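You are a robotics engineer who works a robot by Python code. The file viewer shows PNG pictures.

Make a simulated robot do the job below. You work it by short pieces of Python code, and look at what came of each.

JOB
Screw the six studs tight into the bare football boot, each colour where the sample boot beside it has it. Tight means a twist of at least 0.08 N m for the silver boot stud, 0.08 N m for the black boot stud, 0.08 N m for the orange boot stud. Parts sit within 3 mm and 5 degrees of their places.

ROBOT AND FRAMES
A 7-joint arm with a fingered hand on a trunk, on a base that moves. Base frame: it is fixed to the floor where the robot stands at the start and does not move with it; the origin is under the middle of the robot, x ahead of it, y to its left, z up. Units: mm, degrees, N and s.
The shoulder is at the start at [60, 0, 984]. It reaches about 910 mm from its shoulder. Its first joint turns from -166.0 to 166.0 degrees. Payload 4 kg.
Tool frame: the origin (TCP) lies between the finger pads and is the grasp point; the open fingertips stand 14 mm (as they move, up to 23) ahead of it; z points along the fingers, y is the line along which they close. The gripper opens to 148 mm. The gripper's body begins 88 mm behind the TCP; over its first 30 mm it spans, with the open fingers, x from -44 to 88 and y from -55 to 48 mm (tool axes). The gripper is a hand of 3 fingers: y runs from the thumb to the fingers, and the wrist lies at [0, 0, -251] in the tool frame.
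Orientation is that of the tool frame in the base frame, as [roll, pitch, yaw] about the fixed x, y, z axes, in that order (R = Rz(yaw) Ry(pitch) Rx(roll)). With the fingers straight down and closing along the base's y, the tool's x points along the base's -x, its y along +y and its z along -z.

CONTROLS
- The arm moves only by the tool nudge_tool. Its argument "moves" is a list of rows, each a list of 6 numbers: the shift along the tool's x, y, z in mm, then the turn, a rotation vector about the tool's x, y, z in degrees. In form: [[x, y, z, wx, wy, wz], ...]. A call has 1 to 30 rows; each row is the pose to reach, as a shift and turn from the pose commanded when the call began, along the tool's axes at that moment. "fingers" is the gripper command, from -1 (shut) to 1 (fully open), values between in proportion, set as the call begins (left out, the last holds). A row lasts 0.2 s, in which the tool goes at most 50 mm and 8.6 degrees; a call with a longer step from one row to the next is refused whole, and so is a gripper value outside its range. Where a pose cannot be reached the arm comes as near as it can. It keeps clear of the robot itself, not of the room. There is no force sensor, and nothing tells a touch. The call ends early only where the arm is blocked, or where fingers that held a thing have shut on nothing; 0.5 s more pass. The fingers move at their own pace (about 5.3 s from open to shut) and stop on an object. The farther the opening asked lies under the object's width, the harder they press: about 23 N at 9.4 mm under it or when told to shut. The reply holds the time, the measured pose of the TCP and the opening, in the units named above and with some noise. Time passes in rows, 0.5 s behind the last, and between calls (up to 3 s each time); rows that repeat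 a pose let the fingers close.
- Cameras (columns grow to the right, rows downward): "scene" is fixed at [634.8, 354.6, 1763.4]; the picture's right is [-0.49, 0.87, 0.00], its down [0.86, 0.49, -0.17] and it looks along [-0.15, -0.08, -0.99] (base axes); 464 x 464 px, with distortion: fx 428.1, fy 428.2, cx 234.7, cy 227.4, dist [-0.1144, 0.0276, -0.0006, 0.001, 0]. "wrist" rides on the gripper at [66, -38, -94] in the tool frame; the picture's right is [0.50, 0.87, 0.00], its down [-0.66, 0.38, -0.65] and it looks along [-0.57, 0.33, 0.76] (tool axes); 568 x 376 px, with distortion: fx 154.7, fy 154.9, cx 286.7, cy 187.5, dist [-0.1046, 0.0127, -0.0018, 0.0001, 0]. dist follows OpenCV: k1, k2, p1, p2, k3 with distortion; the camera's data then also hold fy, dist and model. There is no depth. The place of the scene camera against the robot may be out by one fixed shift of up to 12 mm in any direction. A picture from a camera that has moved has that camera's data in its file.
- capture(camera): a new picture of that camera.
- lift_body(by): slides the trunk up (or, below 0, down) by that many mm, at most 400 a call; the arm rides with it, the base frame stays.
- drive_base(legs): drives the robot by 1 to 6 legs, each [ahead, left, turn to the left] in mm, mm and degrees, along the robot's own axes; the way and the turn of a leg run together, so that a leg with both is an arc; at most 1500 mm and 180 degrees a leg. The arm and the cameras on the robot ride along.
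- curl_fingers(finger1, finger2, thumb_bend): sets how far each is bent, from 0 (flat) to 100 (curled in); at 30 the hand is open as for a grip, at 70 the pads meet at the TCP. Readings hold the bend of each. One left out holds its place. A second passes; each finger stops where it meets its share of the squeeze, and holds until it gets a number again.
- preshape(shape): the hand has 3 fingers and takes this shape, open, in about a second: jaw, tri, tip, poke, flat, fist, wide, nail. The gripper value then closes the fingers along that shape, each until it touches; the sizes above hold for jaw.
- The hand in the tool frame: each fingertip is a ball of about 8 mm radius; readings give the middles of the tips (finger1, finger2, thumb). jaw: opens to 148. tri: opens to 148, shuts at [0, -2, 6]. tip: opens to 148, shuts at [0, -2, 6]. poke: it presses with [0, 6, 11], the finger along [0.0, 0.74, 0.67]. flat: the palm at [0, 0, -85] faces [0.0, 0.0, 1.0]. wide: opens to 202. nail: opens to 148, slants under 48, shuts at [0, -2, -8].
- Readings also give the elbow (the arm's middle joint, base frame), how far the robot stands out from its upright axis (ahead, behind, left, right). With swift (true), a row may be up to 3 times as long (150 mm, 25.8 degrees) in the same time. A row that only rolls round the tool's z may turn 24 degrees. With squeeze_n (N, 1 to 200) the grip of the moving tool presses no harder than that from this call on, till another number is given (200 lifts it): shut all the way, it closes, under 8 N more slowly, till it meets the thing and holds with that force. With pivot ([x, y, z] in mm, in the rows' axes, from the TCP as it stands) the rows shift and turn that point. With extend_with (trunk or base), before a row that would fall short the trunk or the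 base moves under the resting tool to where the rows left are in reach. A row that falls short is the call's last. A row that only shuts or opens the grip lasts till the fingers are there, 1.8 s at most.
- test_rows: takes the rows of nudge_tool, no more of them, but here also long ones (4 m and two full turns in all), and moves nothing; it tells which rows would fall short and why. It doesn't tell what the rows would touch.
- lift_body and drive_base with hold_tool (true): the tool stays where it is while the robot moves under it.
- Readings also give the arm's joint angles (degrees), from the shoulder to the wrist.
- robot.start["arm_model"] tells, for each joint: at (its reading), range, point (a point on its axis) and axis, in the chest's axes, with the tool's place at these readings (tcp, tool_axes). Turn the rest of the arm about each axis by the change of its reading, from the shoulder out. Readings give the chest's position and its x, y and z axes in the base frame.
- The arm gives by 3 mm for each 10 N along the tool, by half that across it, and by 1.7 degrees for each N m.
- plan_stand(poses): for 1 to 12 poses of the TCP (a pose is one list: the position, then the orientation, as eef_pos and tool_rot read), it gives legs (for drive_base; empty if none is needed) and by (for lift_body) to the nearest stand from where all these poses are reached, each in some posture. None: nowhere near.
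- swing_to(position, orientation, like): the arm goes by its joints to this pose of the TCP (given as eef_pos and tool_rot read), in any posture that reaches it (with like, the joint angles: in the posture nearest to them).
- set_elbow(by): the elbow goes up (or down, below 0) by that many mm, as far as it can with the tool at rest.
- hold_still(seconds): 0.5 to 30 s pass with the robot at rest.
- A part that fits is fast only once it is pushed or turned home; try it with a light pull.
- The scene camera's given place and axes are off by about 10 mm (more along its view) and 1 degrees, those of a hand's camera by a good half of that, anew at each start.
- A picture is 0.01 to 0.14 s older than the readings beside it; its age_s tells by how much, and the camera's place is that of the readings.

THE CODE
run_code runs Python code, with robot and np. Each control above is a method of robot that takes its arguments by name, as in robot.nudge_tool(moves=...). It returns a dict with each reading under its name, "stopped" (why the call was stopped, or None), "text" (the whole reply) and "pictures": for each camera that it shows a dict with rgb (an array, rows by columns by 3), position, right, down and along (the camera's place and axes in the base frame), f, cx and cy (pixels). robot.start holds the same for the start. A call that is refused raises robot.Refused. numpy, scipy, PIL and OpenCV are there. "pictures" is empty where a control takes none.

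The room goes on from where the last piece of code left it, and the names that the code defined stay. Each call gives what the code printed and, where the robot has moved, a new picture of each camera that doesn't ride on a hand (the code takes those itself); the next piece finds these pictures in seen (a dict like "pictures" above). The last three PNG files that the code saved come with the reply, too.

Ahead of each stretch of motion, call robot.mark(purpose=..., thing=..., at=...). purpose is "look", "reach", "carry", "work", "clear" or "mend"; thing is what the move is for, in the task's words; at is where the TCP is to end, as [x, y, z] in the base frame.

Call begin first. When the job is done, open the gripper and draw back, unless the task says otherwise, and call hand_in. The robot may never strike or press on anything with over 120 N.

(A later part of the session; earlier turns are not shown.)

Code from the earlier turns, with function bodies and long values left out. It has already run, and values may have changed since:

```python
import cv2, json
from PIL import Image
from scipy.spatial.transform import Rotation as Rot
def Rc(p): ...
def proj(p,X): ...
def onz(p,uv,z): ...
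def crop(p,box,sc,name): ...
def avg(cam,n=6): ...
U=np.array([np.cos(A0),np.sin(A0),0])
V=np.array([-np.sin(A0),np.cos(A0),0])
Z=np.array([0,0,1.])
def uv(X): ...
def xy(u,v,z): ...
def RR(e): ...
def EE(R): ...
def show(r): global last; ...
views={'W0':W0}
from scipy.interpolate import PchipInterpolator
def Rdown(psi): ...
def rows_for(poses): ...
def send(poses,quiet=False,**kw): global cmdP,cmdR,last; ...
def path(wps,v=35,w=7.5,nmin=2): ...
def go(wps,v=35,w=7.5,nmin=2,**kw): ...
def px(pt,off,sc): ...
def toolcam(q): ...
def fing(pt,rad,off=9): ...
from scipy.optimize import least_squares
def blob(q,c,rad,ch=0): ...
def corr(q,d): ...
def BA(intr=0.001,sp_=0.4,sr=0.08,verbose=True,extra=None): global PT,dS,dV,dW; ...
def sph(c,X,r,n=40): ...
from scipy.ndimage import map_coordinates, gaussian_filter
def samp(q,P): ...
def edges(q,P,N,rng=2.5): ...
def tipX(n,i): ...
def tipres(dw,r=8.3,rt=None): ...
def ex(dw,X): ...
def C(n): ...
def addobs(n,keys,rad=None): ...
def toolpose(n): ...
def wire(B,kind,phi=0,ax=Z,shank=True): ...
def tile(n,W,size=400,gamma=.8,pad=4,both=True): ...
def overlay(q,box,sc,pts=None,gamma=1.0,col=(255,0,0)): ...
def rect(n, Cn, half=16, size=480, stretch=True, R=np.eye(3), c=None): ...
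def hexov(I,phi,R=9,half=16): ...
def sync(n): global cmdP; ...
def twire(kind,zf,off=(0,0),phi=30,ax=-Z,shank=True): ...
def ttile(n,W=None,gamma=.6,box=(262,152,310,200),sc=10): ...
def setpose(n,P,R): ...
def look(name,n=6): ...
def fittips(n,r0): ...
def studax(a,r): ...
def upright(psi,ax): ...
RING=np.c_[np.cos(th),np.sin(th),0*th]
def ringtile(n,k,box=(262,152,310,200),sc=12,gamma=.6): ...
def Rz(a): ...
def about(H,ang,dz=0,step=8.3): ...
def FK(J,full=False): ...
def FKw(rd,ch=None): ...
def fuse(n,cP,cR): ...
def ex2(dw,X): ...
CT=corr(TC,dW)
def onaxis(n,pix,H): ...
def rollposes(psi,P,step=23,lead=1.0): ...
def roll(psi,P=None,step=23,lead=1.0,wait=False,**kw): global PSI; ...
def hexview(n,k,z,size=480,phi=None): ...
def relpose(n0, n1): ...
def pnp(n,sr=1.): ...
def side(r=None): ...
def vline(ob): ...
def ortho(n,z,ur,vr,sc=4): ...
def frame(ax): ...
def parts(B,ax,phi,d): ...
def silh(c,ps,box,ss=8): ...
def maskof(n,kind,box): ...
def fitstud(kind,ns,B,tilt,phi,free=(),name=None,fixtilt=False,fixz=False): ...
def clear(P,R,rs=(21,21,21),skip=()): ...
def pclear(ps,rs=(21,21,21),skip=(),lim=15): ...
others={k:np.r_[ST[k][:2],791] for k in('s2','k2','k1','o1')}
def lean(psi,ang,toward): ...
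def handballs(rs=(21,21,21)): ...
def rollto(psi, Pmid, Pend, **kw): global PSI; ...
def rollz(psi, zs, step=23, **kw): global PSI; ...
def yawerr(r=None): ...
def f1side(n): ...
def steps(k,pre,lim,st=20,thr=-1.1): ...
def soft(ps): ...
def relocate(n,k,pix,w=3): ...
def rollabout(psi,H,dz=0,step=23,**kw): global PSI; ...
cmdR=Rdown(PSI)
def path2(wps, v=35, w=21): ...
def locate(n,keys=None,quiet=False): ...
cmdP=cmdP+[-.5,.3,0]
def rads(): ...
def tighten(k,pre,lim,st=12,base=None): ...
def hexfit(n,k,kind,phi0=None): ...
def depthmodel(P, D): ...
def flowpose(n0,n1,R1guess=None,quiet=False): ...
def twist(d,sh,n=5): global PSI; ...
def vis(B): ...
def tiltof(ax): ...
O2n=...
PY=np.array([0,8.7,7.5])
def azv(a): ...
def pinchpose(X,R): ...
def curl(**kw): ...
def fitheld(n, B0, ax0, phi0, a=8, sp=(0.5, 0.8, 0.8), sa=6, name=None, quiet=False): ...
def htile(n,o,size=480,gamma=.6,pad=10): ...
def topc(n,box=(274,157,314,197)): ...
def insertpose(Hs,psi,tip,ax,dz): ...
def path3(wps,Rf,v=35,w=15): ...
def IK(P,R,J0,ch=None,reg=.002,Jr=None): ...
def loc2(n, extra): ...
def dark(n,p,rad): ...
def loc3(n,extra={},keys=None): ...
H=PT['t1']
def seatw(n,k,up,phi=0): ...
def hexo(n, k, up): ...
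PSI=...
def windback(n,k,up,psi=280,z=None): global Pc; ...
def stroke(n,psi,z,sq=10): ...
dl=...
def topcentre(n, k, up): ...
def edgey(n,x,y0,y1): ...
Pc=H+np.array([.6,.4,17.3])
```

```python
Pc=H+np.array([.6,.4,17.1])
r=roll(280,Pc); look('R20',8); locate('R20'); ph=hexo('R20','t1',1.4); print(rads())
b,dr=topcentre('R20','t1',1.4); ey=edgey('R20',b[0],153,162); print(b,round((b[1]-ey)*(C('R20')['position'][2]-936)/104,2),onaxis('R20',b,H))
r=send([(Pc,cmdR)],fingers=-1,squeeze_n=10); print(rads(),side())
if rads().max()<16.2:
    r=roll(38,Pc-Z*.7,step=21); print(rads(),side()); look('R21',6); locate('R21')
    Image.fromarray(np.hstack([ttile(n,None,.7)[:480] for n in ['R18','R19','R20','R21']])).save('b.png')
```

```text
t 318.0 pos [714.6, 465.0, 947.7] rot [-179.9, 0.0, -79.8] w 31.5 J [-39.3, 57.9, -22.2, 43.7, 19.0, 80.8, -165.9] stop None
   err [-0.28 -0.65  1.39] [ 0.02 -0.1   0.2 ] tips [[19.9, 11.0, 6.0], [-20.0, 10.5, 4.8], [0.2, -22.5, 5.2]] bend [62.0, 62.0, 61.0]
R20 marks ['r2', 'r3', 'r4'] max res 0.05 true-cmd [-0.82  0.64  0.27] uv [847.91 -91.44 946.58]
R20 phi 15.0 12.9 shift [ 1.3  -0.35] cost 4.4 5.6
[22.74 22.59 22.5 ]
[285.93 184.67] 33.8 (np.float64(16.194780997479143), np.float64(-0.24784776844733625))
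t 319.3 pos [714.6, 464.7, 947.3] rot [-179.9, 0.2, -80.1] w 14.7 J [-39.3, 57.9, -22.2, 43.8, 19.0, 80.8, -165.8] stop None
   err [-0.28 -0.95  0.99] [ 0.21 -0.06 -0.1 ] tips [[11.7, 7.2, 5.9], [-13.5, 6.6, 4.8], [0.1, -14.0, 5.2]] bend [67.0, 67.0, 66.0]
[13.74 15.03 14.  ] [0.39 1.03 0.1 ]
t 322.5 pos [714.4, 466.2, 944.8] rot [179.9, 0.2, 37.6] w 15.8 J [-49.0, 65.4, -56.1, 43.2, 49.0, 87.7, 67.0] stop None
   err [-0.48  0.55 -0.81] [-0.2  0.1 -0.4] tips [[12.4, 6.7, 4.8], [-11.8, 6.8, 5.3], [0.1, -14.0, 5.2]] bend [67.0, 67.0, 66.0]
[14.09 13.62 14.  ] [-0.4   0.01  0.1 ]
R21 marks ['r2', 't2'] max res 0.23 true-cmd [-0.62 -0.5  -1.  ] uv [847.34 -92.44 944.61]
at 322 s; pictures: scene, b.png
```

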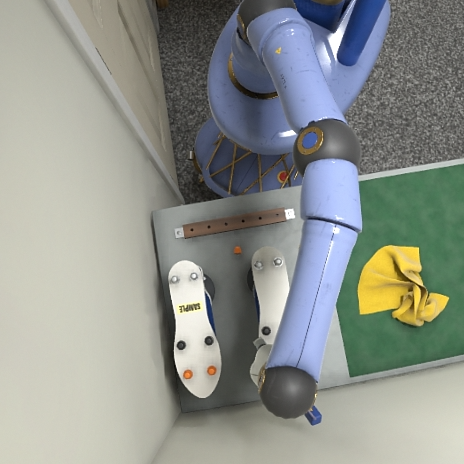

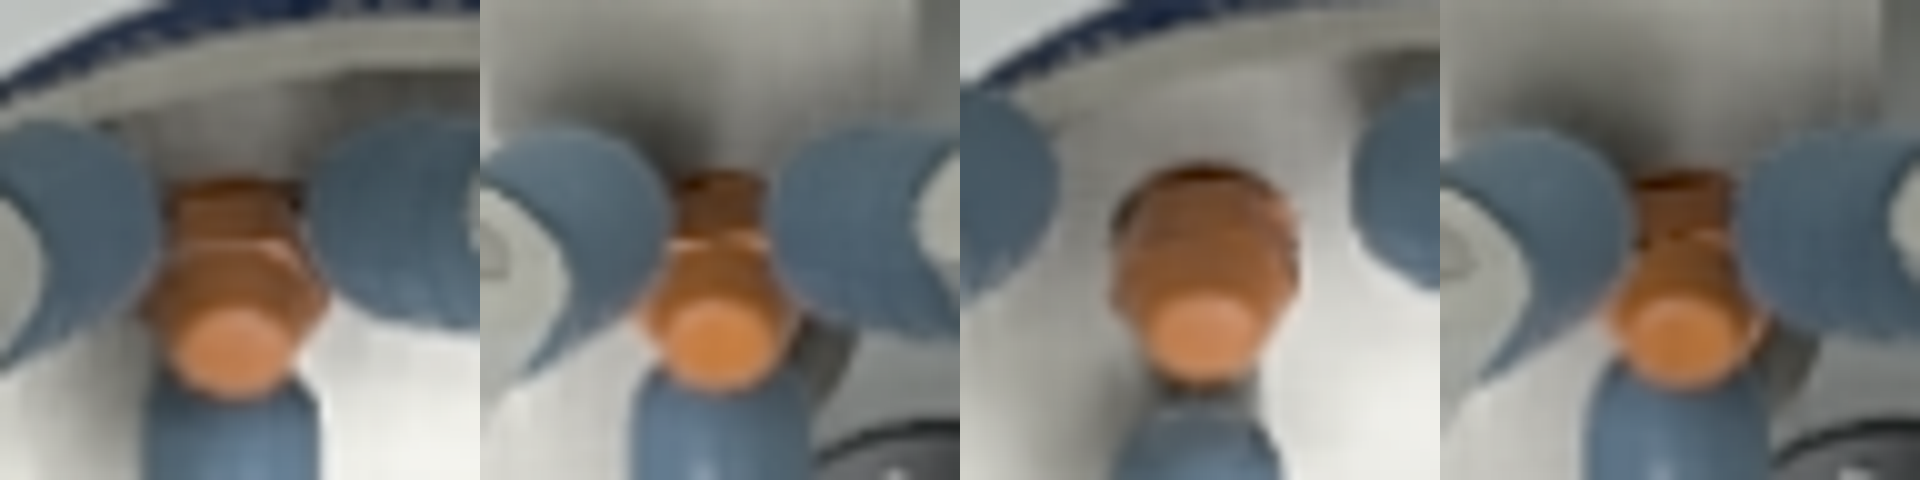

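```python
r=send([(Pc,cmdR)],fingers=-.58); print(rads())
assert rads().min()>19
r=roll(281,Pc); look('R22',8); locate('R22'); ph=hexo('R22','t1',.7); print(rads())
b,dr=topcentre('R22','t1',.7); ey=edgey('R22',b[0],153,162); print(b,round((b[1]-ey)*(C('R22')['position'][2]-936)/104,2),onaxis('R22',b,H))
r=send([(Pc-Z*.2,cmdR)],fingers=-1,squeeze_n=12); print(rads(),side())
ns=[]
if rads().max()<16.2:
    r=roll(PSI-100,Pc-Z*1.2,step=21); print(rads(),side())
    for i in range(3):
        r=roll(PSI-14,Pc-Z*1.6,step=8.4); n='R23_%d'%i; look(n,4); ns.append(n); print(rads(),side(),yawerr())
        if side()[:2].mean()<-1.3 or side()[:2].min()<-2.4: break
    Image.fromarray(np.hstack([ttile(n,None,.7)[:480] for n in ['R22']+ns])).save('b.png')
```

```text
t 323.8 pos [714.4, 463.7, 946.0] rot [-180.0, 0.3, 37.8] w 31.4 J [-48.9, 65.3, -56.1, 43.0, 48.9, 87.8, 66.8] stop None
   err [-0.48 -1.95 -0.31] [-0.18  0.24 -0.2 ] tips [[19.8, 11.5, 5.5], [-20.1, 10.9, 5.6], [0.1, -22.6, 5.4]] bend [62.0, 62.0, 61.0]
[22.9  22.87 22.6 ]
t 326.6 pos [714.8, 465.5, 945.7] rot [179.8, 0.3, -78.9] w 31.3 J [-39.6, 58.3, -23.7, 43.3, 20.6, 81.3, -167.3] stop None
   err [-0.08 -0.15 -0.61] [0.26 0.25 0.1 ] tips [[19.8, 11.5, 5.5], [-20.1, 10.9, 5.6], [0.1, -22.6, 5.4]] bend [62.0, 62.0, 61.0]
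R22 marks ['r2', 'r3', 'r4'] max res 0.08 true-cmd [ 0.02  0.69 -0.5 ] uv [848.59 -91.93 945.81]
R22 phi 18.0 12.0 shift [ 0.73 -0.82] cost 4.8 6.0
[22.9  22.87 22.6 ]
[286.23 184.8 ] 33.2 (np.float64(14.992990118604439), np.float64(-0.6644776013916067))
t 328.0 pos [713.4, 464.2, 945.1] rot [179.9, 0.2, -79.3] w 15.1 J [-39.8, 58.1, -23.8, 43.9, 20.6, 81.0, -167.2] stop None
   err [-1.48 -1.45 -1.01] [ 0.18  0.14 -0.3 ] tips [[12.0, 6.9, 5.9], [-12.3, 7.4, 5.2], [0.4, -13.4, 4.6]] bend [67.0, 67.0, 66.0]
[13.84 14.35 13.41] [-0.02 -0.26  0.4 ]
t 329.6 pos [712.8, 466.1, 945.2] rot [-180.0, 0.1, -179.3] w 15.1 J [-44.4, 60.4, -37.6, 43.8, 32.2, 83.0, -71.1] stop None
   err [-2.08  0.45  0.09] [ 0.  -0.1 -0.3] tips [[12.0, 6.3, 6.0], [-12.3, 7.4, 5.2], [0.4, -13.4, 4.6]] bend [67.0, 67.0, 66.0]
[13.55 14.35 13.41] [-0.54 -0.26  0.4 ]
t 330.7 pos [712.9, 465.8, 945.5] rot [179.9, 0.2, 166.7] w 14.7 J [-45.0, 60.5, -39.0, 44.2, 33.4, 83.0, -57.7] stop None
   err [-1.98  0.15  0.79] [ 0.05 -0.22 -0.3 ] tips [[11.8, 6.0, 5.9], [-10.4, 8.1, 5.3], [0.4, -13.4, 4.6]] bend [67.0, 67.0, 66.0]
[13.24 13.18 13.41] [-0.7  -1.81  0.4 ] -0.2767839624050827
t 331.6 pos [712.6, 466.1, 945.2] rot [179.6, -0.2, 152.8] w 15.0 J [-45.3, 60.7, -40.3, 44.4, 34.9, 83.1, -44.3] stop None
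   err [-2.28  0.45  0.49] [ 0.45 -0.   -0.2 ] tips [[12.2, 4.3, 4.7], [-12.1, 8.5, 5.3], [0.4, -13.4, 4.6]] bend [68.0, 67.0, 66.0]
[12.94 14.79 13.41] [-2.38 -1.31  0.4 ] -0.24000309557532595
at 332 s; pictures: scene, b.png
```

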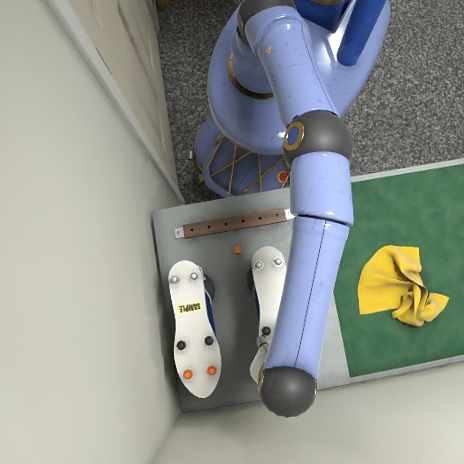

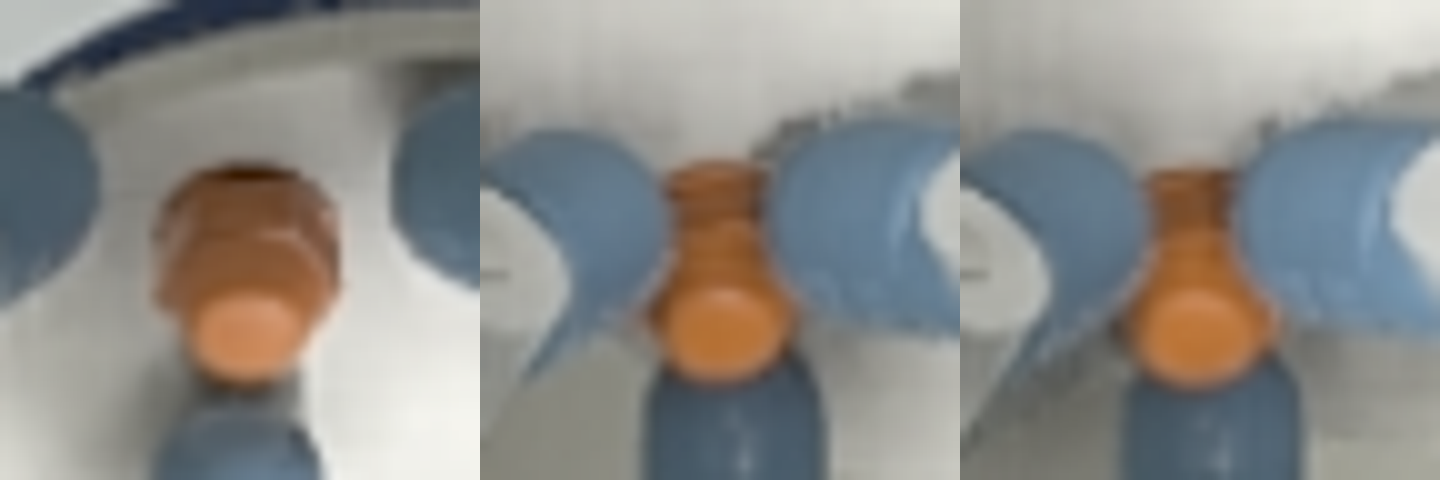

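```python
Pc=H+np.array([1.2,.2,17.0])
r=send([(Pc,Rdown(PSI))],fingers=-.6); print(rads())
look('R24',10); locate('R24'); ph=hexo('R24','t1',0); print('lag',(ph-90-PSI+30)%60-30); flowpose('R23_1','R24')
b,dr=topcentre('R24','t1',0); print(onaxis('R24',b,H))
Image.fromarray(np.hstack([tile('R24',wire(H,'o',PSI+90+d_,Z),400,gamma=1,pad=6) for d_ in (0,10,20,30)])).save('b.png')
```

```text
t 332.3 pos [714.3, 465.3, 945.5] rot [179.6, -0.2, 152.8] w 17.1 J [-45.1, 60.7, -40.2, 44.1, 34.8, 83.4, -44.3] stop None
   err [-1.18 -0.15 -0.71] [ 0.45 -0.   -0.2 ] tips [[14.9, 6.4, 6.5], [-13.5, 8.4, 5.4], [0.9, -15.5, 6.1]] bend [66.0, 66.0, 65.0]
[16.22 15.9  15.53]
R24 marks ['t2'] max res 0.01 true-cmd [-0.79 -0.68  0.78] uv [847.43 -93.01 946.99]
R24 phi 45.0 37.5 shift [ 0.7  -0.48] cost 5.8 6.5
lag -25.46048139718289
R23_1 -> R24 163 pts shift [ 1.15 -1.39  2.53] rot [ 0.02 -0.22 -0.15] sd yaw 0.011 med res 0.24
(np.float64(15.011355449257962), np.float64(-0.18665824787471771))
at 333 s; pictures: scene, b.png
```

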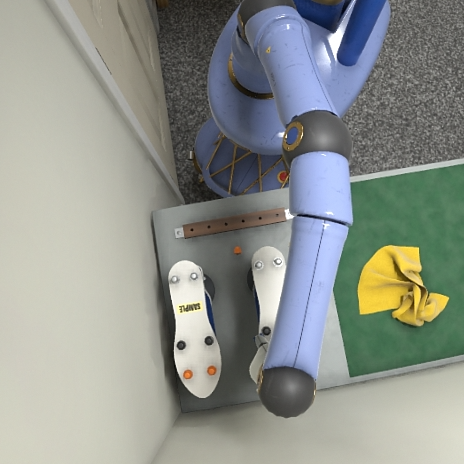

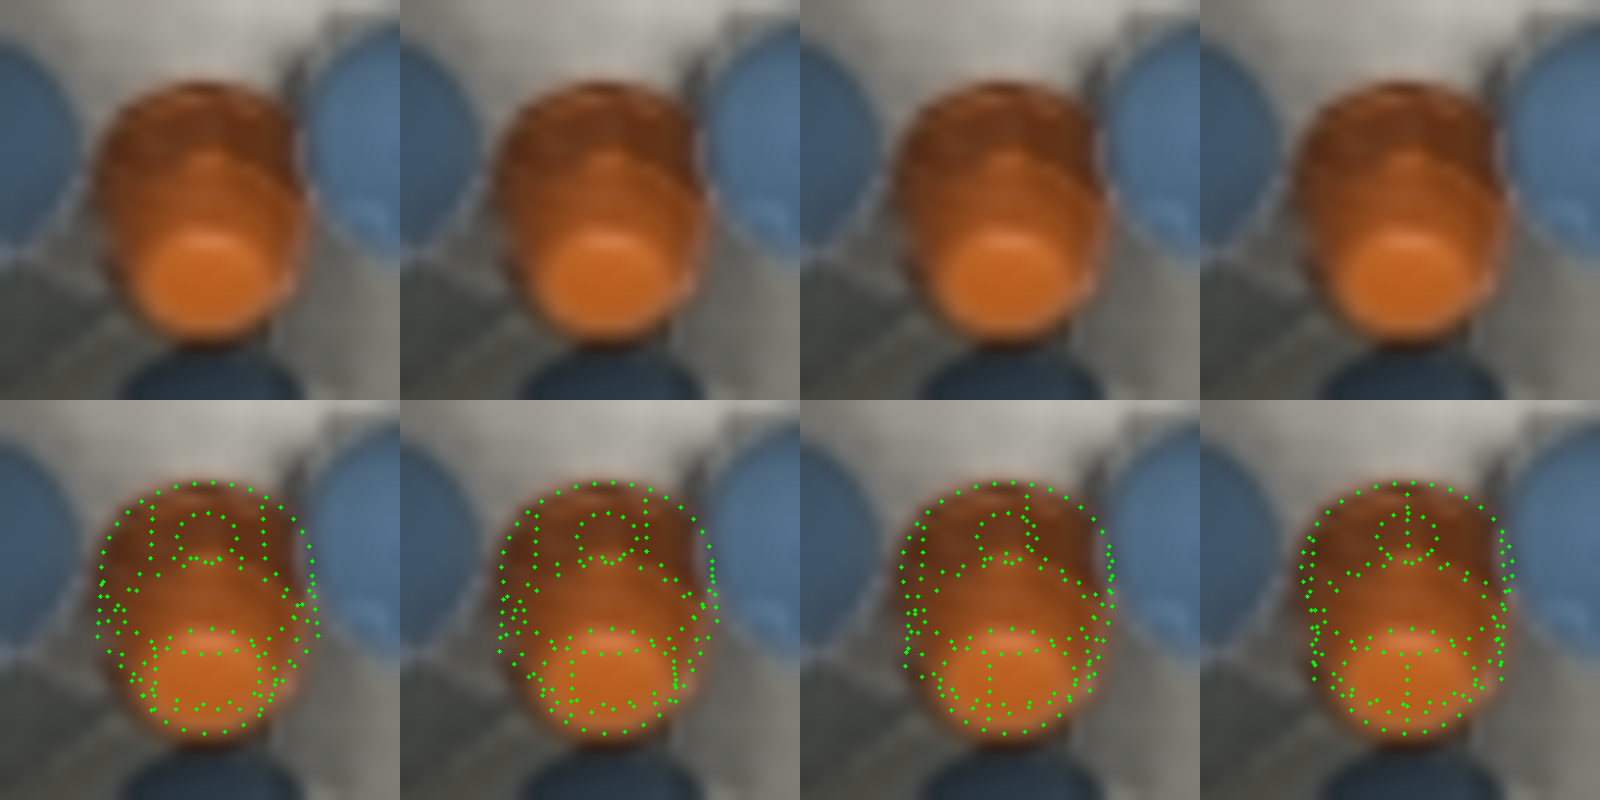

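```python
r=roll(171,Pc-Z*.3,step=8.4); print(rads())
r=send([(cmdP-Z*.1,cmdR)]*3+[(cmdP-Z*1.2,cmdR),(cmdP-Z*2.2,cmdR)],fingers=-1,squeeze_n=23)
print('closed',yawerr(),side(),rads())
look('R25',6); locate('R25')
if rads().max()<16:
    r=twist(11,2.2); look('R26',6); locate('R26')
    if side()[:2].min()>-2.6: r=twist(7,.6,3)
    look('R27',10); locate('R27')
    Image.fromarray(np.hstack([ttile(n,None,.7)[:480] for n in ['R25','R26','R27']])).save('b.png')
```

```text
t 333.8 pos [714.5, 465.6, 945.8] rot [179.8, -0.1, 171.1] w 30.1 J [-44.9, 60.8, -39.9, 43.5, 34.6, 83.7, -62.3] stop None
   err [-0.98  0.15 -0.11] [0.21 0.07 0.1 ] tips [[19.5, 10.6, 5.4], [-20.5, 11.1, 5.7], [0.4, -23.1, 6.0]] bend [62.0, 62.0, 62.0]
[22.19 23.31 23.1 ]
t 336.0 pos [713.7, 465.3, 949.8] rot [179.4, 0.0, 171.0] w 12.2 J [-44.8, 60.6, -39.9, 43.5, 34.6, 83.8, -62.3] stop None
   err [-1.78 -0.15  6.09] [ 0.59 -0.09  0.  ] tips [[9.1, 5.9, 3.9], [-7.7, 5.9, 3.8], [-1.0, -8.2, 3.6]] bend [69.0, 70.0, 68.0]
closed -0.020451069972496464 [ 0.56 -1.26 -1.  ] [10.85  9.7   8.26]
R25 marks ['t2'] max res 0.01 true-cmd [-1.1  -0.58  6.17] uv [847.25 -92.74 949.88]
t 337.3 pos [712.9, 465.1, 950.3] rot [179.7, 0.0, 160.2] w 12.2 J [-45.4, 60.7, -41.1, 43.7, 35.3, 84.0, -51.8] stop None
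   err [-0.45 -0.9   6.59] [ 0.28 -0.1   0.2 ] tips [[9.9, 5.2, 4.6], [-8.5, 8.2, 3.4], [0.2, -8.1, 2.5]] bend [69.0, 69.0, 68.0]
tw 0.24388774432061064 [-0.45 -2.85  0.2 ] [11.18 11.81  8.1 ]
R26 marks ['t2'] max res 0.01 true-cmd [ 0.63 -1.91  6.98] uv [846.45 -93.09 950.69]
R27 marks ['t2'] max res 0.01 true-cmd [ 0.64 -1.92  6.98] uv [846.45 -93.1  950.69]
at 337 s; pictures: scene, b.png
```

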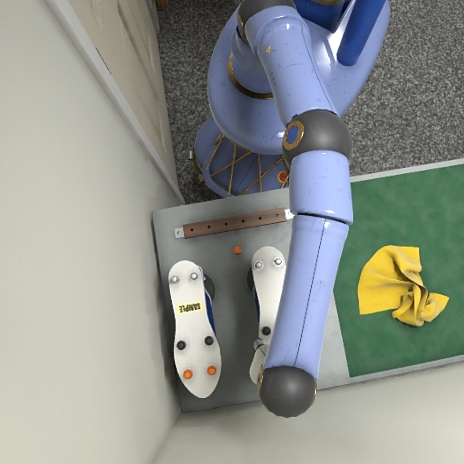

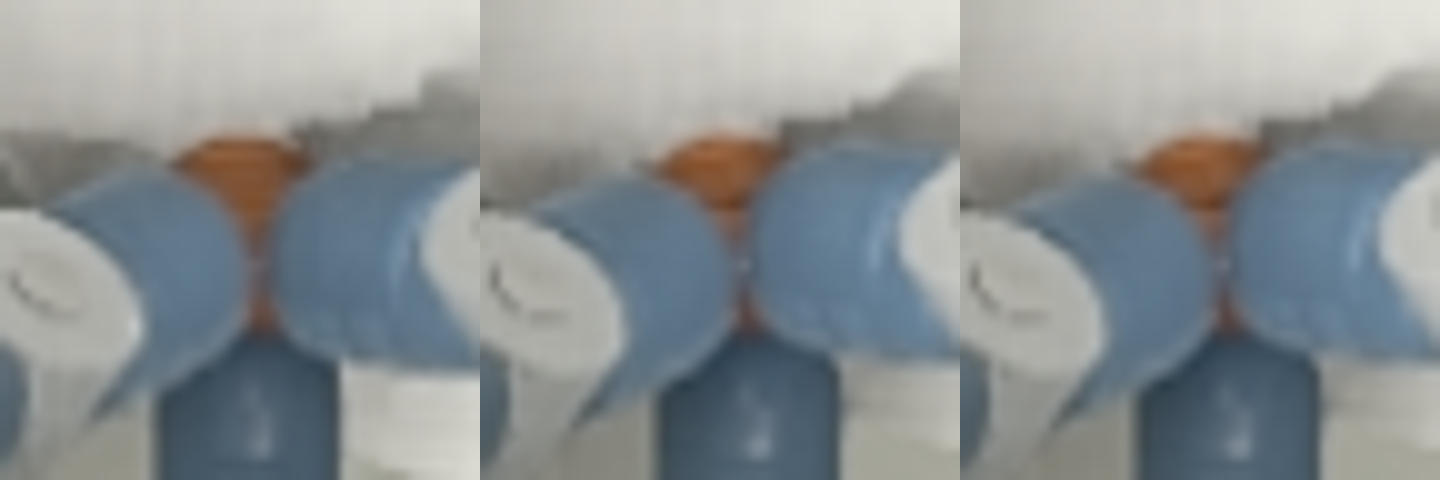

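```python
robot.mark(purpose='mend',thing='orange boot stud',at=list(H+Z*16))
r=send([(cmdP,cmdR),(cmdP+Z*1,cmdR),(cmdP+Z*2,cmdR)]+[(Pc,cmdR)]*4,fingers=-.5,squeeze_n=10); print(rads())
look('R28',10); locate('R28'); flowpose('R27','R28'); ph=hexo('R28','t1',0); print('lag',(ph-90-PSI+30)%60-30)
Image.fromarray(np.hstack([tile('R28',wire(H,'o',PSI+90+d_,Z),400,gamma=1,pad=6) for d_ in (0,10,20,30)])).save('b.png')
```

```text
t 339.4 pos [714.7, 465.2, 946.3] rot [179.9, -0.1, 159.7] w 36.4 J [-45.2, 61.1, -41.0, 43.4, 35.4, 84.0, -51.2] stop None
   err [-0.78 -0.25  0.09] [ 0.13  0.06 -0.3 ] tips [[23.4, 12.7, 6.3], [-23.1, 13.2, 5.5], [-0.1, -26.5, 6.2]] bend [60.0, 60.0, 60.0]
[26.62 26.61 26.5 ]
R28 no marks
R27 -> R28 141 pts shift [-0.42  2.62 -3.02] rot [ 0.23  0.25 -0.39] sd yaw 0.012 med res 0.44
R28 phi 24.0 22.4 shift [0.52 0.47] cost 4.5 5.2
lag 12.369350556014467
at 339 s; pictures: scene, b.png
```

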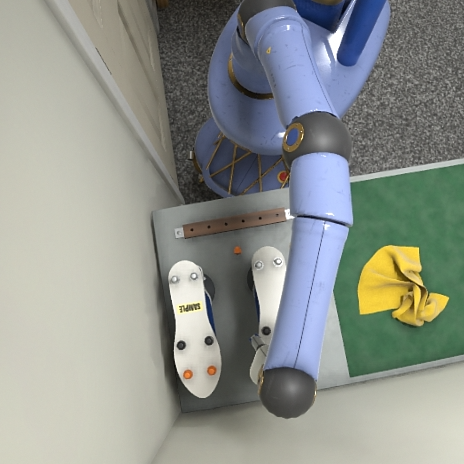

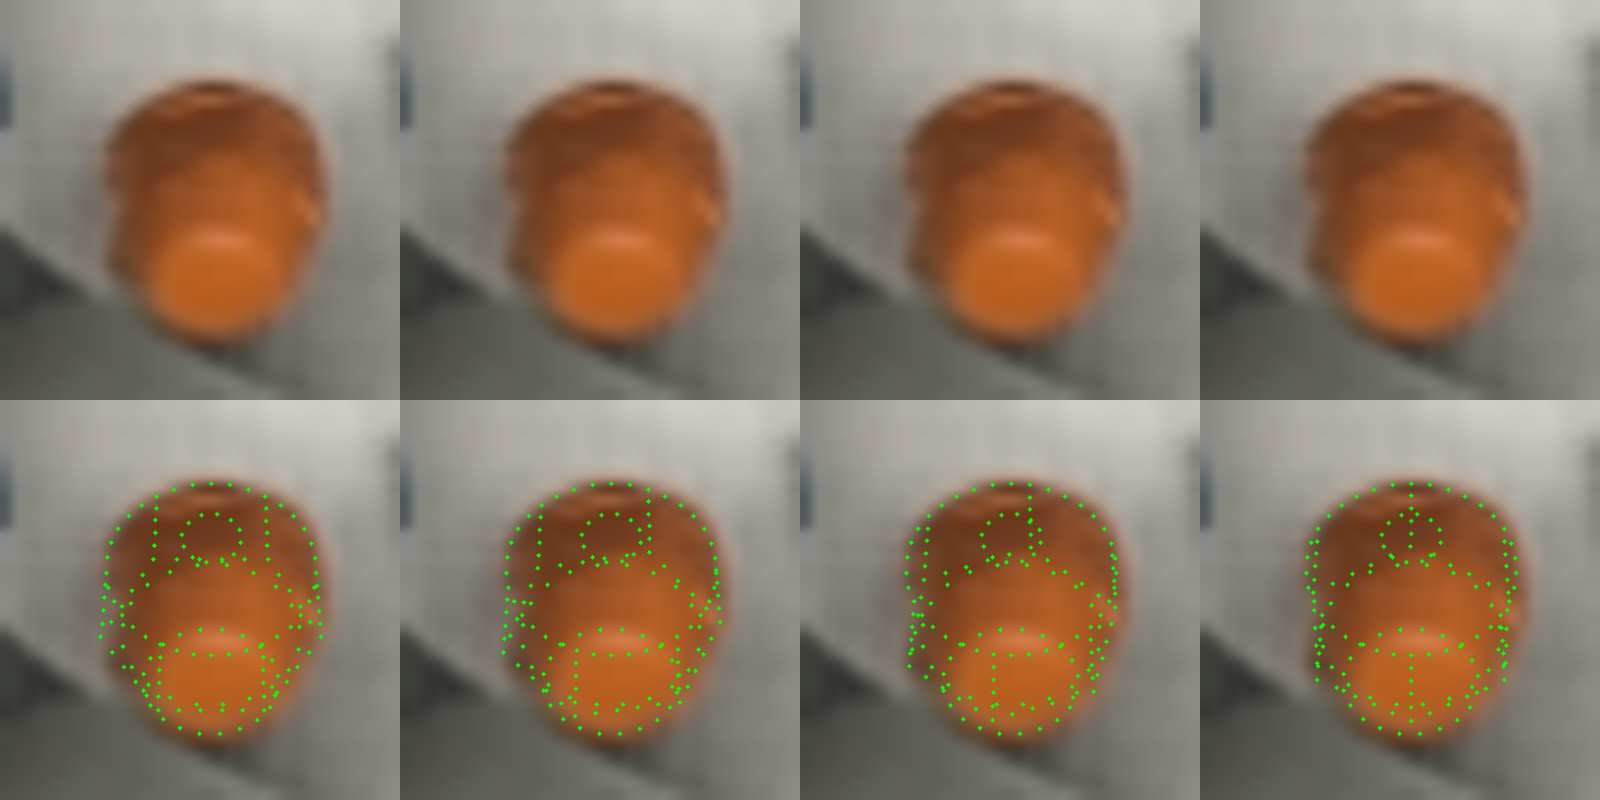

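```python
robot.mark(purpose='work',thing='orange boot stud',at=list(H+Z*15.5))
r=send([(Pc-Z*.5,Rdown(163)),(Pc-Z*.8,Rdown(165))]+[(Pc-Z*.8,Rdown(165))]*3+[(Pc-Z*1.6,Rdown(165))],fingers=-1,squeeze_n=10); PSI=165
print('closed',yawerr(),side(),rads())
look('R29',6); e=locate('R29')
def twist(d,sh,n=5,dz=0,**kw):
    global PSI
    t=azv(PSI-d/2)
    r=send([(cmdP+t*sh*i/n+Z*dz*min(1,i/1.5),Rdown(PSI-d*i/n)) for i in range(1,n+1)],**kw); PSI-=d; print('tw',yawerr(),side(),rads()); return r
if rads().max()<16 and e[2]<2.5:
    r=twist(11,2.2,6,dz=-1.5,squeeze_n=20); look('R30',10); locate('R30')
    Image.fromarray(np.hstack([ttile(n,None,.7)[:480] for n in ['R28','R29','R30']])).save('b.png')
```

```text
t 340.9 pos [715.1, 465.5, 945.9] rot [179.9, -0.1, 164.6] w 12.4 J [-44.8, 61.1, -40.0, 43.3, 34.5, 83.8, -56.0] stop None
   err [-0.38  0.05  1.29] [ 0.12  0.07 -0.4 ] tips [[13.0, 8.6, 5.9], [-12.0, 7.4, 6.1], [0.0, -14.3, 5.6]] bend [66.0, 67.0, 67.0]
closed -0.3334993911390155 [ 0.95 -0.41  0.  ] [15.59 14.1  14.3 ]
R29 marks ['t2'] max res 0.01 true-cmd [-0.14 -1.22  1.06] uv [847.59 -93.84 945.66]
t 342.5 pos [714.6, 464.7, 944.2] rot [179.8, 0.1, 153.8] w 12.4 J [-45.6, 60.9, -41.2, 44.4, 35.4, 83.3, -45.6] stop None
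   err [ 1.18 -1.52  1.09] [ 0.14 -0.18 -0.2 ] tips [[14.5, 6.8, 4.3], [-10.8, 8.4, 6.0], [0.2, -13.3, 6.8]] bend [67.0, 68.0, 67.0]
tw -0.18706649646474563 [-1.36 -1.87  0.2 ] [16.02 13.68 13.3 ]
R30 marks ['t2'] max res 0.01 true-cmd [ 1.71 -2.53  1.62] uv [847.09 -94.12 944.73]
at 342 s; pictures: scene, b.png
```

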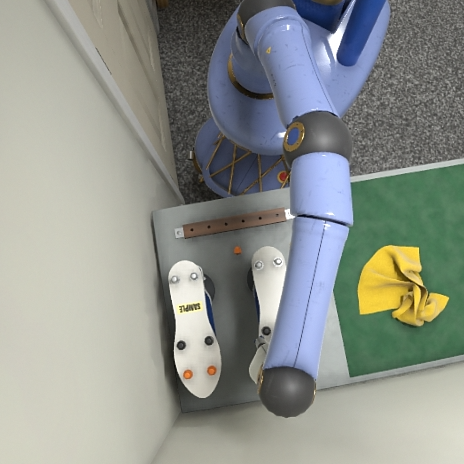

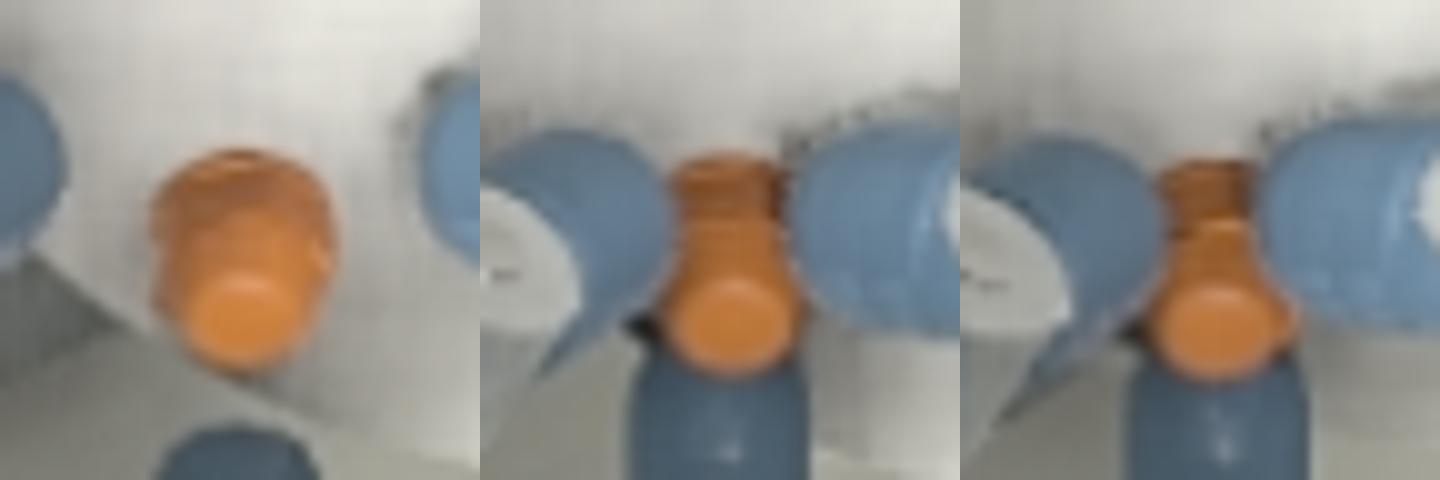

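```python
r=twist(7,1.0,3,squeeze_n=23); look('R31',10); locate('R31')
Image.fromarray(np.hstack([ttile(n,None,.7)[:480] for n in ['R29','R30','R31']])).save('b.png')
```

```text
t 343.4 pos [713.8, 463.7, 946.5] rot [-179.9, 0.2, 147.0] w 12.4 J [-46.1, 60.9, -42.0, 44.7, 35.8, 83.3, -38.9] stop None
   err [ 1.25 -3.01  3.39] [-0.19 -0.11 -0.  ] tips [[12.6, 5.1, 3.9], [-11.7, 7.5, 5.9], [0.5, -11.6, 4.8]] bend [68.0, 67.0, 67.0]
tw 0.009084204780299305 [-1.88 -0.65  0.5 ] [13.59 13.9  11.61]
R31 marks ['t2'] max res 0.01 true-cmd [ 1.3  -2.96  2.4 ] uv [846.14 -93.26 945.51]
at 343 s; pictures: scene, b.png
```

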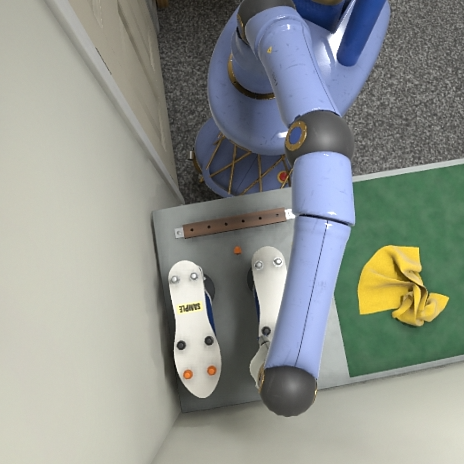

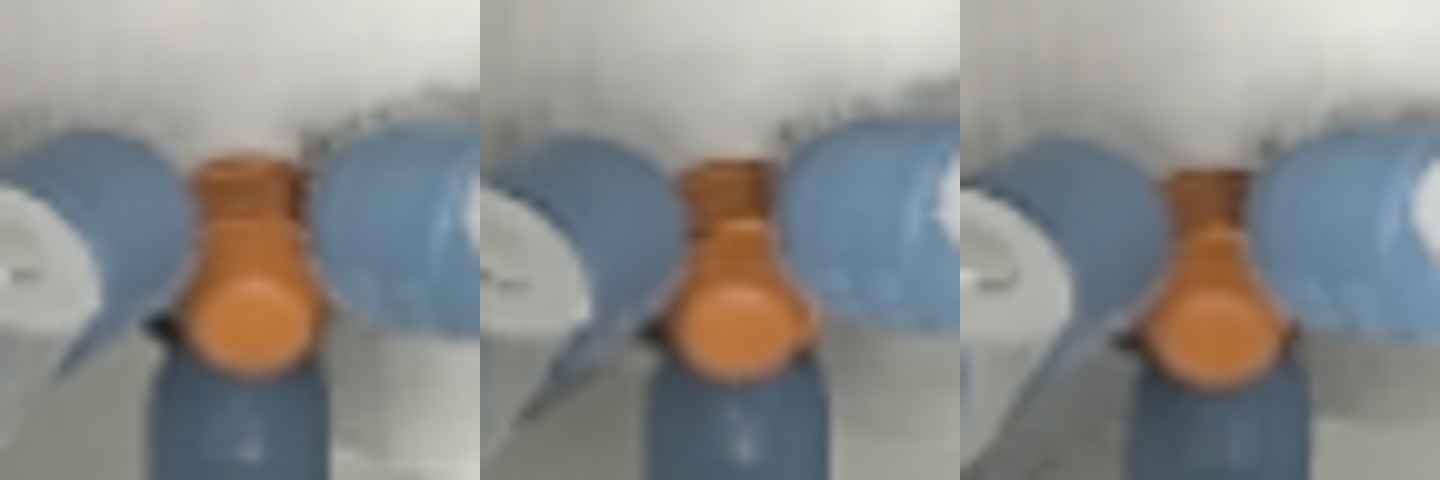

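```python
r=send([(cmdP,cmdR),(cmdP+Z*1,cmdR),(cmdP+Z*2,cmdR),(cmdP+Z*2.8,cmdR),(cmdP+Z*3.3,cmdR)],fingers=-.5,squeeze_n=7)
print('rel',yawerr(),side(),rads())
look('R32',10); locate('R32'); flowpose('R31','R32'); ph=hexo('R32','t1',0); print('lag',(ph-90-PSI+30)%60-30)
Image.fromarray(np.hstack([tile('R32',wire(H,'o',PSI+90+d_,Z),400,gamma=1,pad=6) for d_ in (10,20,30,40)])).save('b.png')
```

```text
t 346.0 pos [712.5, 467.3, 948.2] rot [180.0, 0.0, 146.9] w 37.6 J [-46.0, 60.9, -41.8, 44.3, 35.8, 83.9, -38.5] stop None
   err [-0.05  0.59  1.79] [-0.   0.  -0.1] tips [[23.2, 12.6, 5.0], [-23.9, 13.6, 6.3], [0.3, -27.0, 5.8]] bend [60.0, 59.0, 60.0]
rel -0.12610762331028283 [-0.69  0.17  0.3 ] [26.4 27.5 27. ]
R32 marks ['t2'] max res 0.01 true-cmd [-0.19 -0.74  0.39] uv [846.39 -90.61 946.8 ]
R31 -> R32 136 pts shift [-3.09  4.49  1.86] rot [-0.34  0.11 -0.11] sd yaw 0.018 med res 0.22
R32 phi 36.0 27.5 shift [ 0.49 -0.08] cost 3.5 4.2
lag -29.511157347604353
at 346 s; pictures: scene, b.png
```

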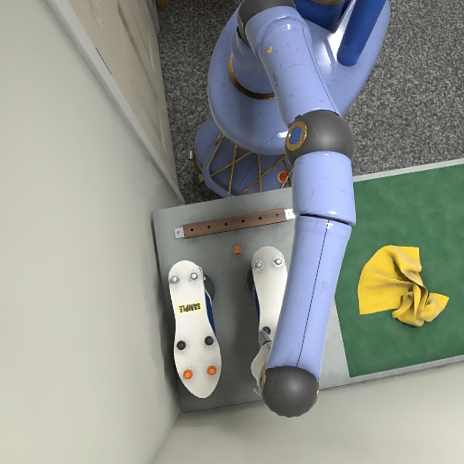

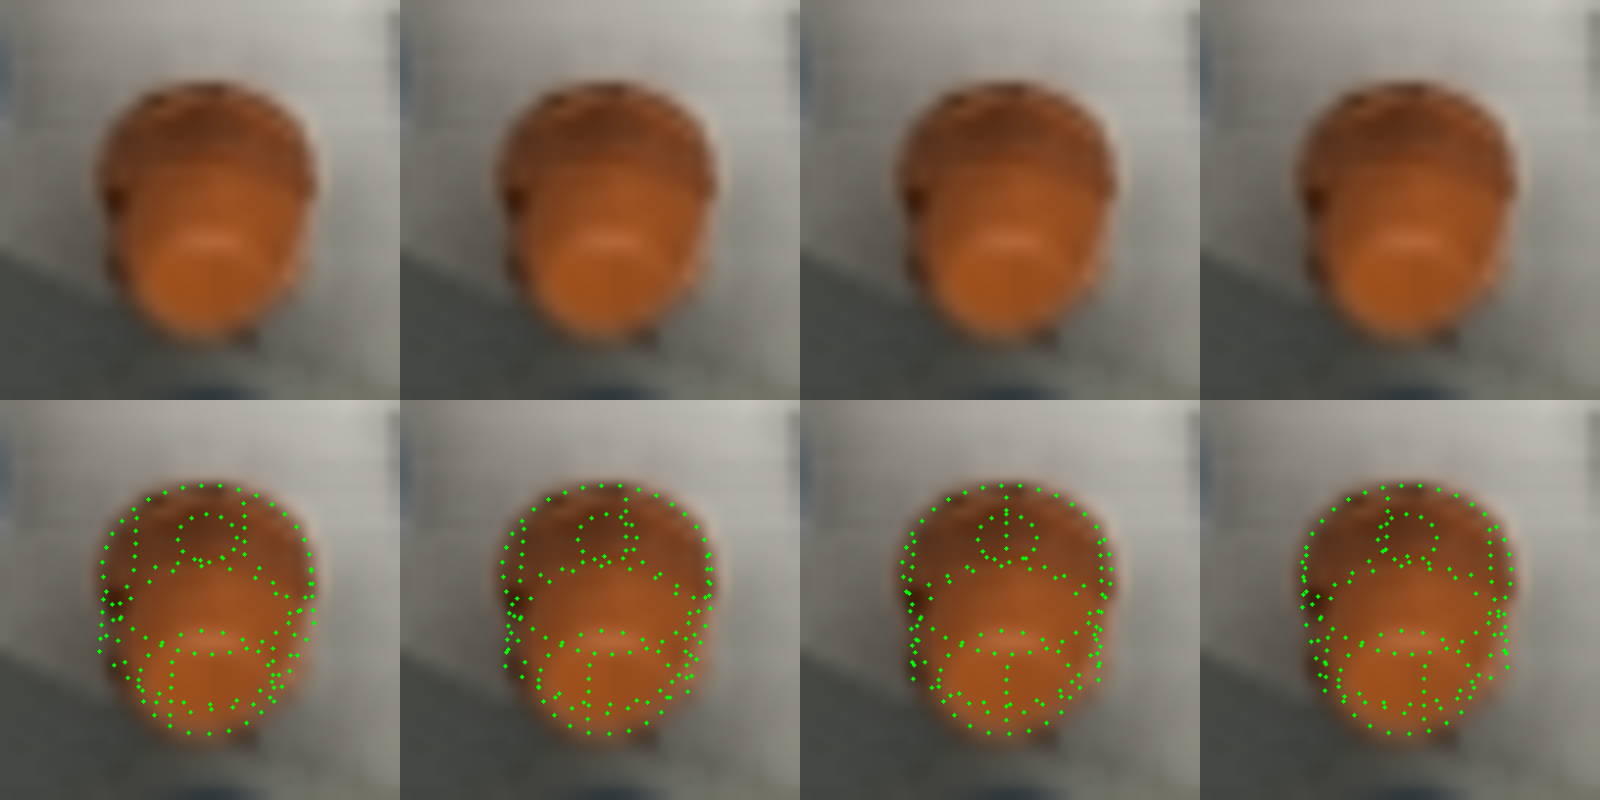

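```python
def flowpose2(n0,n1):
    g0=views[n0]['flt'].mean(2); g1=views[n1]['flt'].mean(2)
    f8=lambda g:np.clip(128+2*(g-gaussian_filter(g,6)),0,255).astype(np.uint8)
    a,b=f8(g0),f8(g1); m=np.full(a.shape,255,np.uint8); m[150:,155:420]=0; m[:8]=0; m[-8:]=0; m[:,:8]=0; m[:,-8:]=0
    p=cv2.goodFeaturesToTrack(a,700,.004,4,mask=m); q,st,er=cv2.calcOpticalFlowPyrLK(a,b,p,None,winSize=(11,11),maxLevel=2); p2,st2,_=cv2.calcOpticalFlowPyrLK(b,a,q,None,winSize=(11,11),maxLevel=2)
    ok=(st.ravel()==1)&(np.linalg.norm(p2-p,axis=2).ravel()<.15); p=p[ok,0].astype(float); q=q[ok,0].astype(float)
    K=np.array([[CT['f'],0,CT['cx']],[0,CT.get('fy',CT['f']),CT['cy']],[0,0,1]]); un=lambda p:np.c_[cv2.undistortPointsIter(p[:,None],K,np.array(CT['dist']),None,None,(3,100,1e-9))[:,0],np.ones(len(p))]
    P,R=toolpose(n0); d0=un(p)@Rc(CT).T@R.T; d0/=np.linalg.norm(d0,axis=1)[:,None]; c0=P+R@CT['position']
    rng=depthmodel(c0,d0); sig=np.full(len(p),.03)/rng; cu=uv(c0); Du=np.c_[d0@U,d0@V,d0[:,2]]
    ts=np.arange(40,900,6.); Xs=cu+Du[:,None]*ts[None,:,None]; hit=np.zeros(Xs.shape[:2],bool)
    for u0,v0 in((667,-236),(663,-71)): hit|=(np.hypot(Xs[...,0]-np.clip(Xs[...,0],u0,u0+195),Xs[...,1]-v0)<52)&(Xs[...,2]<940)&(Xs[...,2]>780)
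    hit|=(np.hypot(Xs[...,0]-200,Xs[...,1]-30)<300)&(Xs[...,2]<1100)
    h=hit.any(1)&(ts[hit.argmax(1)]<rng); near=ts[hit.argmax(1)]; inv=np.where(h,(1/near+1/rng)/2,1/rng); sig=np.where(h,(1/near-1/rng)/2+sig,sig)
    ok=np.linalg.norm(proj(CT,(c0+d0*200-P)@R)-p,axis=1)<.1; d0,inv,sig,p,q=d0[ok],inv[ok],sig[ok],p[ok],q[ok]
    gy,gx=np.gradient(gaussian_filter(a.astype(float),.7)); S=[gaussian_filter(t,3)[p[:,1].astype(int),p[:,0].astype(int)] for t in(gx*gx,gx*gy,gy*gy)]
    Cv=np.linalg.inv(np.stack([np.c_[S[0],S[1]],np.c_[S[1],S[2]]],1)); Cv=Cv*(S[0]+S[2]+60)[:,None,None]*.04**2
    def pr(x,iv): return proj(CT,(c0+d0/iv[:,None]-P-x[:3])@(Rot.from_rotvec(x[3:],degrees=True).as_matrix()@R))
    x=np.r_[toolpose(n1)[0]-P,0,0,0]
    for _ in range(4):
        g=pr(x,inv+sig)-pr(x,inv); L=np.linalg.inv(np.linalg.cholesky(Cv+g[:,:,None]*g[:,None,:]))
        s=least_squares(lambda x:np.einsum('nij,nj->ni',L,pr(x,inv)-q).ravel(),x,loss='cauchy'); x=s.x
    sd=np.sqrt(np.diag(np.linalg.inv(s.jac.T@s.jac)))
    print(n0,'->',n1,len(p),'pts shift uv',uv(x[:3]),'rot',np.round(x[3:],3),'sd yaw %.3f'%sd[5],'med %.2f'%np.median(abs(s.fun))); return x
for a_,b_ in [('K2b','K3'),('M6','M7'),('N9','N10'),('N12_-26','N13'),('M2','M3'),('Q2','Q3'),('R23_1','R24'),('R27','R28'),('R31','R32')]: flowpose2(a_,b_)
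```

```text
K2b -> K3 228 pts shift uv [-0.17 -0.33  0.05] rot [ 0.05 -0.06 -0.25] sd yaw 0.003 med 0.89
M6 -> M7 237 pts shift uv [0.17 0.56 1.41] rot [ 0.08  0.04 -0.22] sd yaw 0.003 med 0.98
N9 -> N10 472 pts shift uv [ 0.39 -0.09  0.84] rot [-0.02 -0.07 -0.35] sd yaw 0.002 med 0.73
N12_-26 -> N13 334 pts shift uv [ 0.31 -0.81  0.35] rot [-0.03 -0.04 -0.21] sd yaw 0.002 med 0.77
M2 -> M3 261 pts shift uv [ 0.46 -0.07  0.95] rot [-0.04 -0.02 -0.18] sd yaw 0.003 med 0.98
Q2 -> Q3 367 pts shift uv [0.62 1.41 2.43] rot [ 0.11 -0.19 -0.27] sd yaw 0.007 med 0.72
R23_1 -> R24 241 pts shift uv [ 0.03 -1.06  1.88] rot [ 0.04  0.03 -0.05] sd yaw 0.005 med 0.56
R27 -> R28 216 pts shift uv [ 1.28  0.32 -3.93] rot [-0.15  0.27 -0.65] sd yaw 0.010 med 0.70
R31 -> R32 215 pts shift uv [-0.22  3.29  2.45] rot [ 0.01  0.13 -0.1 ] sd yaw 0.010 med 0.86
at 346 s; pictures: none, as the robot has not moved
```

```python
others['t1']=PT['t1']+Z*6
O2n=fitstud('o',['L2','L1','L0','L5','P10','P7','G1','L12_234','L9','R13','R16','R20'],O2n[0],tiltof(O2n[1]),O2n[2])
ax2=O2n[1]; az2=np.degrees(np.arctan2(ax2[1],ax2[0])); X2=O2n[0]+ax2*5.3; print(az2,uv(X2))
def Rl(psi,th): return lean(psi,th,azv(psi+90))   # th>0: leaning toward the thumb
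def path4(wps,cur,v=35,w=15,wt=7):
    # waypoints (pinch point, psi, lean)
    Y0=[np.r_[uv(cmdP+cmdR@PY),cur]]+[np.r_[uv(np.array(p)),a,t] for p,a,t in wps]; Y0=np.array(Y0); D=np.diff(Y0,axis=0)
    T=np.r_[0,np.cumsum(np.max([np.linalg.norm(D[:,:3],axis=1)/v,abs(D[:,3])/w,abs(D[:,4])/wt,np.full(len(D),1e-3)],axis=0))]
    f=PchipInterpolator(T,Y0); n=max(2,int(np.ceil(T[-1]*1.15))); s=np.arange(n+1)/n; Y=f(T[-1]*(0.35*s+0.65*(3*s**2-2*s**3)))
    return [pinchpose(xy(*y[:3]),Rl(y[3],y[4])) for y in Y[1:]]
for th in (38,42,46,50):
    ps=path4([(cmdP+cmdR@PY+Z*35,147,0),(xy(720,-120,985),50,0),(xy(600,-135,960),-40,-20),(X2+Z*60-U*15,az2+90,-th),(X2+Z*.8,az2+90,-th)],(PSI,0),v=38,w=18)
    print(th,len(ps),pclear(ps,(23,23,23),('o2',),lim=25)); print(robot.test_rows(moves=rows_for(ps))['text'])
```

```text
o cost 61.8 B [ 619.86 -127.28  788.48] ax [-1.    0.06  0.06] tilt 86.3 phi -15.2 {}
-143.95975915522024 [ 614.58 -126.98  788.82]
38 19 {'table': -0.0, 'rack': 12.9, 'boot': 7.4, 'm1': 15.3, 't1': 4.1}
would fall short: row 16, 17 (row 16: joint 4 at its end (1 is at the shoulder); short by 33.0 mm and 3.0 degrees; another posture of the arm reaches the last pose; with extend_with the robot looks for a place from which the rows are in reach)
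fingertips at the last pose, as now bent (base frame): [[564.0, 270.0, 787.0], [536.0, 308.0, 787.0], [576.0, 307.0, 812.0]]
42 19 {'table': -0.2, 'rack': 10.1, 'boot': 7.5, 'm1': 15.3, 't1': 4.1}
would fall short: row 15, 16, 17, 18, 19 (row 15: joint 4 at its end (1 is at the shoulder); short by 16.0 mm and 3.0 degrees; the last pose is in reach with the trunk moved by 50.0 mm; with extend_with the robot looks for a place from which the rows are in reach)
fingertips at the last pose, as now bent (base frame): [[564.0, 270.0, 787.0], [536.0, 308.0, 787.0], [575.0, 306.0, 814.0]]
46 20 {'table': -0.3, 'rack': 7.2, 'boot': 7.3, 'm1': 15.2, 't1': 4.1}
would fall short: row 15, 16, 17, 18, 19, 20 (row 15: joint 4 at its end (1 is at the shoulder); short by 3.0 mm and 1.0 degrees; the last pose is in reach with the trunk moved by 50.0 mm; with extend_with the robot looks for a place from which the rows are in reach)
fingertips at the last pose, as now bent (base frame): [[564.0, 270.0, 787.0], [536.0, 308.0, 786.0], [574.0, 305.0, 816.0]]
50 20 {'table': -0.4, 'rack': 4.1, 'boot': 7.5, 'm1': 15.3, 't1': 4.2}
would fall short: row 15, 16, 17, 18, 19, 20 (row 15: joint 4 at its end (1 is at the shoulder); short by 13.0 mm and 5.0 degrees; the last pose is in reach with the trunk moved by 50.0 mm; with extend_with the robot looks for a place from which the rows are in reach)
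fingertips at the last pose, as now bent (base frame): [[565.0, 270.0, 787.0], [537.0, 308.0, 786.0], [572.0, 304.0, 817.0]]
at 346 s; pictures: scene
```

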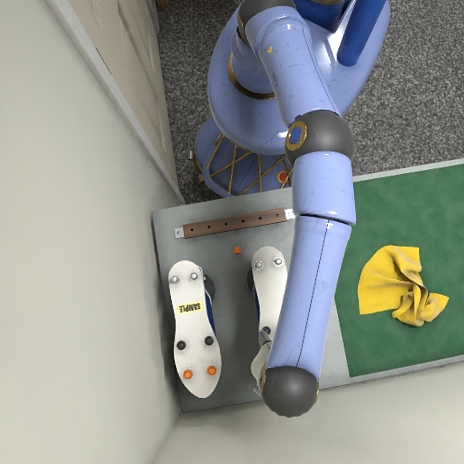

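```python
ch0=np.array(last['chest position']); print(uv(ch0),last['trunk travel left (down, up)'])
def ikpath(ps,ch,J=None,every=2):
    J=np.array(last['joint angles']) if J is None else J
    for i,(P_,R_) in enumerate(ps):
        J,e_=IK(P_,R_,J,ch,reg=.02)
        if i%every==0 or i==len(ps)-1 or e_>1: print(i,uv(P_).round(0),J.round(0),round(e_,1))
    return J
th=45
ps=path4([(cmdP+cmdR@PY+Z*80,147,0),(xy(720,-120,1000),50,0),(xy(625,-135,950),-40,-18),(X2+Z*70-U*3,az2+90,-36),(X2+Z*22-U*3,az2+90,-th),(X2+Z*.8,az2+90,-th)],(PSI,0),v=38,w=18)
print(pclear(ps,(23,23,23),('o2',),lim=25))
J=ikpath(ps,ch0+Z*85)
X3=PT['t2']+Z*(3.3+5.3)
for psi in (39,55,70,85,100):
    P,R=pinchpose(X3,Rl(psi,86-th)); print(psi,uv(P),{k:v for k,v in clear(P,R,(17.5,17.5,48)).items() if v<40},IK(P,R,[-50,40,-20,90,30,50,30],ch0+Z*85)[0].round(0))
# outline of the sole round t2
Image.fromarray(np.hstack([rect(n,PT['t2'],half=70,size=560,R=Rz(39.3-90),stretch=False) for n in ('R11','R21','M3')])).save('a.png')
```

```text
[ 180.6    31.03 1061.5 ] [-499.0, 91.0]
{'table': -0.3, 'rack': 8.0, 'boot': 7.9, 'h1': 23.2, 'm1': 15.5, 't1': 4.3}
0 [847. -90. 966.] [-47.  64. -41.  50.  37.  76. -41.] 0.0
2 [ 847.  -90. 1018.] [-46.  62. -42.  45.  36.  82. -39.] 0.0
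4 [ 836.  -92. 1025.] [-48.  59. -43.  50.  36.  81. -34.] 0.0
6 [ 782. -100. 1019.] [-57.  53. -52.  72.  41.  74.  -6.] 0.0
8 [ 721. -111. 1008.] [-67.  51. -64.  90.  48.  70.  31.] 0.0
10 [ 677. -122.  994.] [-70.  51. -71. 103.  57.  69.  63.] 0.0
12 [ 639. -132.  971.] [-74.  49. -75. 121.  74.  61.  81.] 0.0
14 [ 621. -131.  924.] [-74.  52. -70. 137. 105.  56.  71.] 0.0
16 [ 614. -127.  859.] [-70.  67. -57. 144. 142.  71.  53.] 0.0
18 [ 613. -127.  815.] [-65.  78. -47. 142. 159.  82.  47.] 0.0
19 [ 615. -127.  801.] [-65.  80. -45. 141. 161.  82.  47.] 0.0
39 [846.85 -34.96 937.68] {'back': 15.4, 'boot': 0.4, 'm2': 13.3, 't1': 28.9} [-69.  77. -51.  46.  10.  74.  97.]
55 [843.68 -35.39 937.68] {'boot': 0.4, 'm1': 36.8, 'm2': 14.3, 't1': 25.3} [-79.  72. -55.  68.  13.  52.  82.]
70 [840.92 -36.57 937.68] {'boot': 0.4, 'm1': 32.0, 'm2': 18.3, 't1': 21.4} [-84.  67. -57.  83.  18.  35.  64.]
85 [838.57 -38.43 937.68] {'boot': 0.4, 'm1': 29.7, 'm2': 24.0, 't1': 17.3} [-83.  60. -52.  95.  23.  18.  44.]
100 [836.77 -40.83 937.68] {'boot': -4.7, 'm1': 29.8, 'm2': 14.8, 't1': 12.6} [-73.  50. -39. 103.  22.   3.  23.]
at 346 s; pictures: a.png
```

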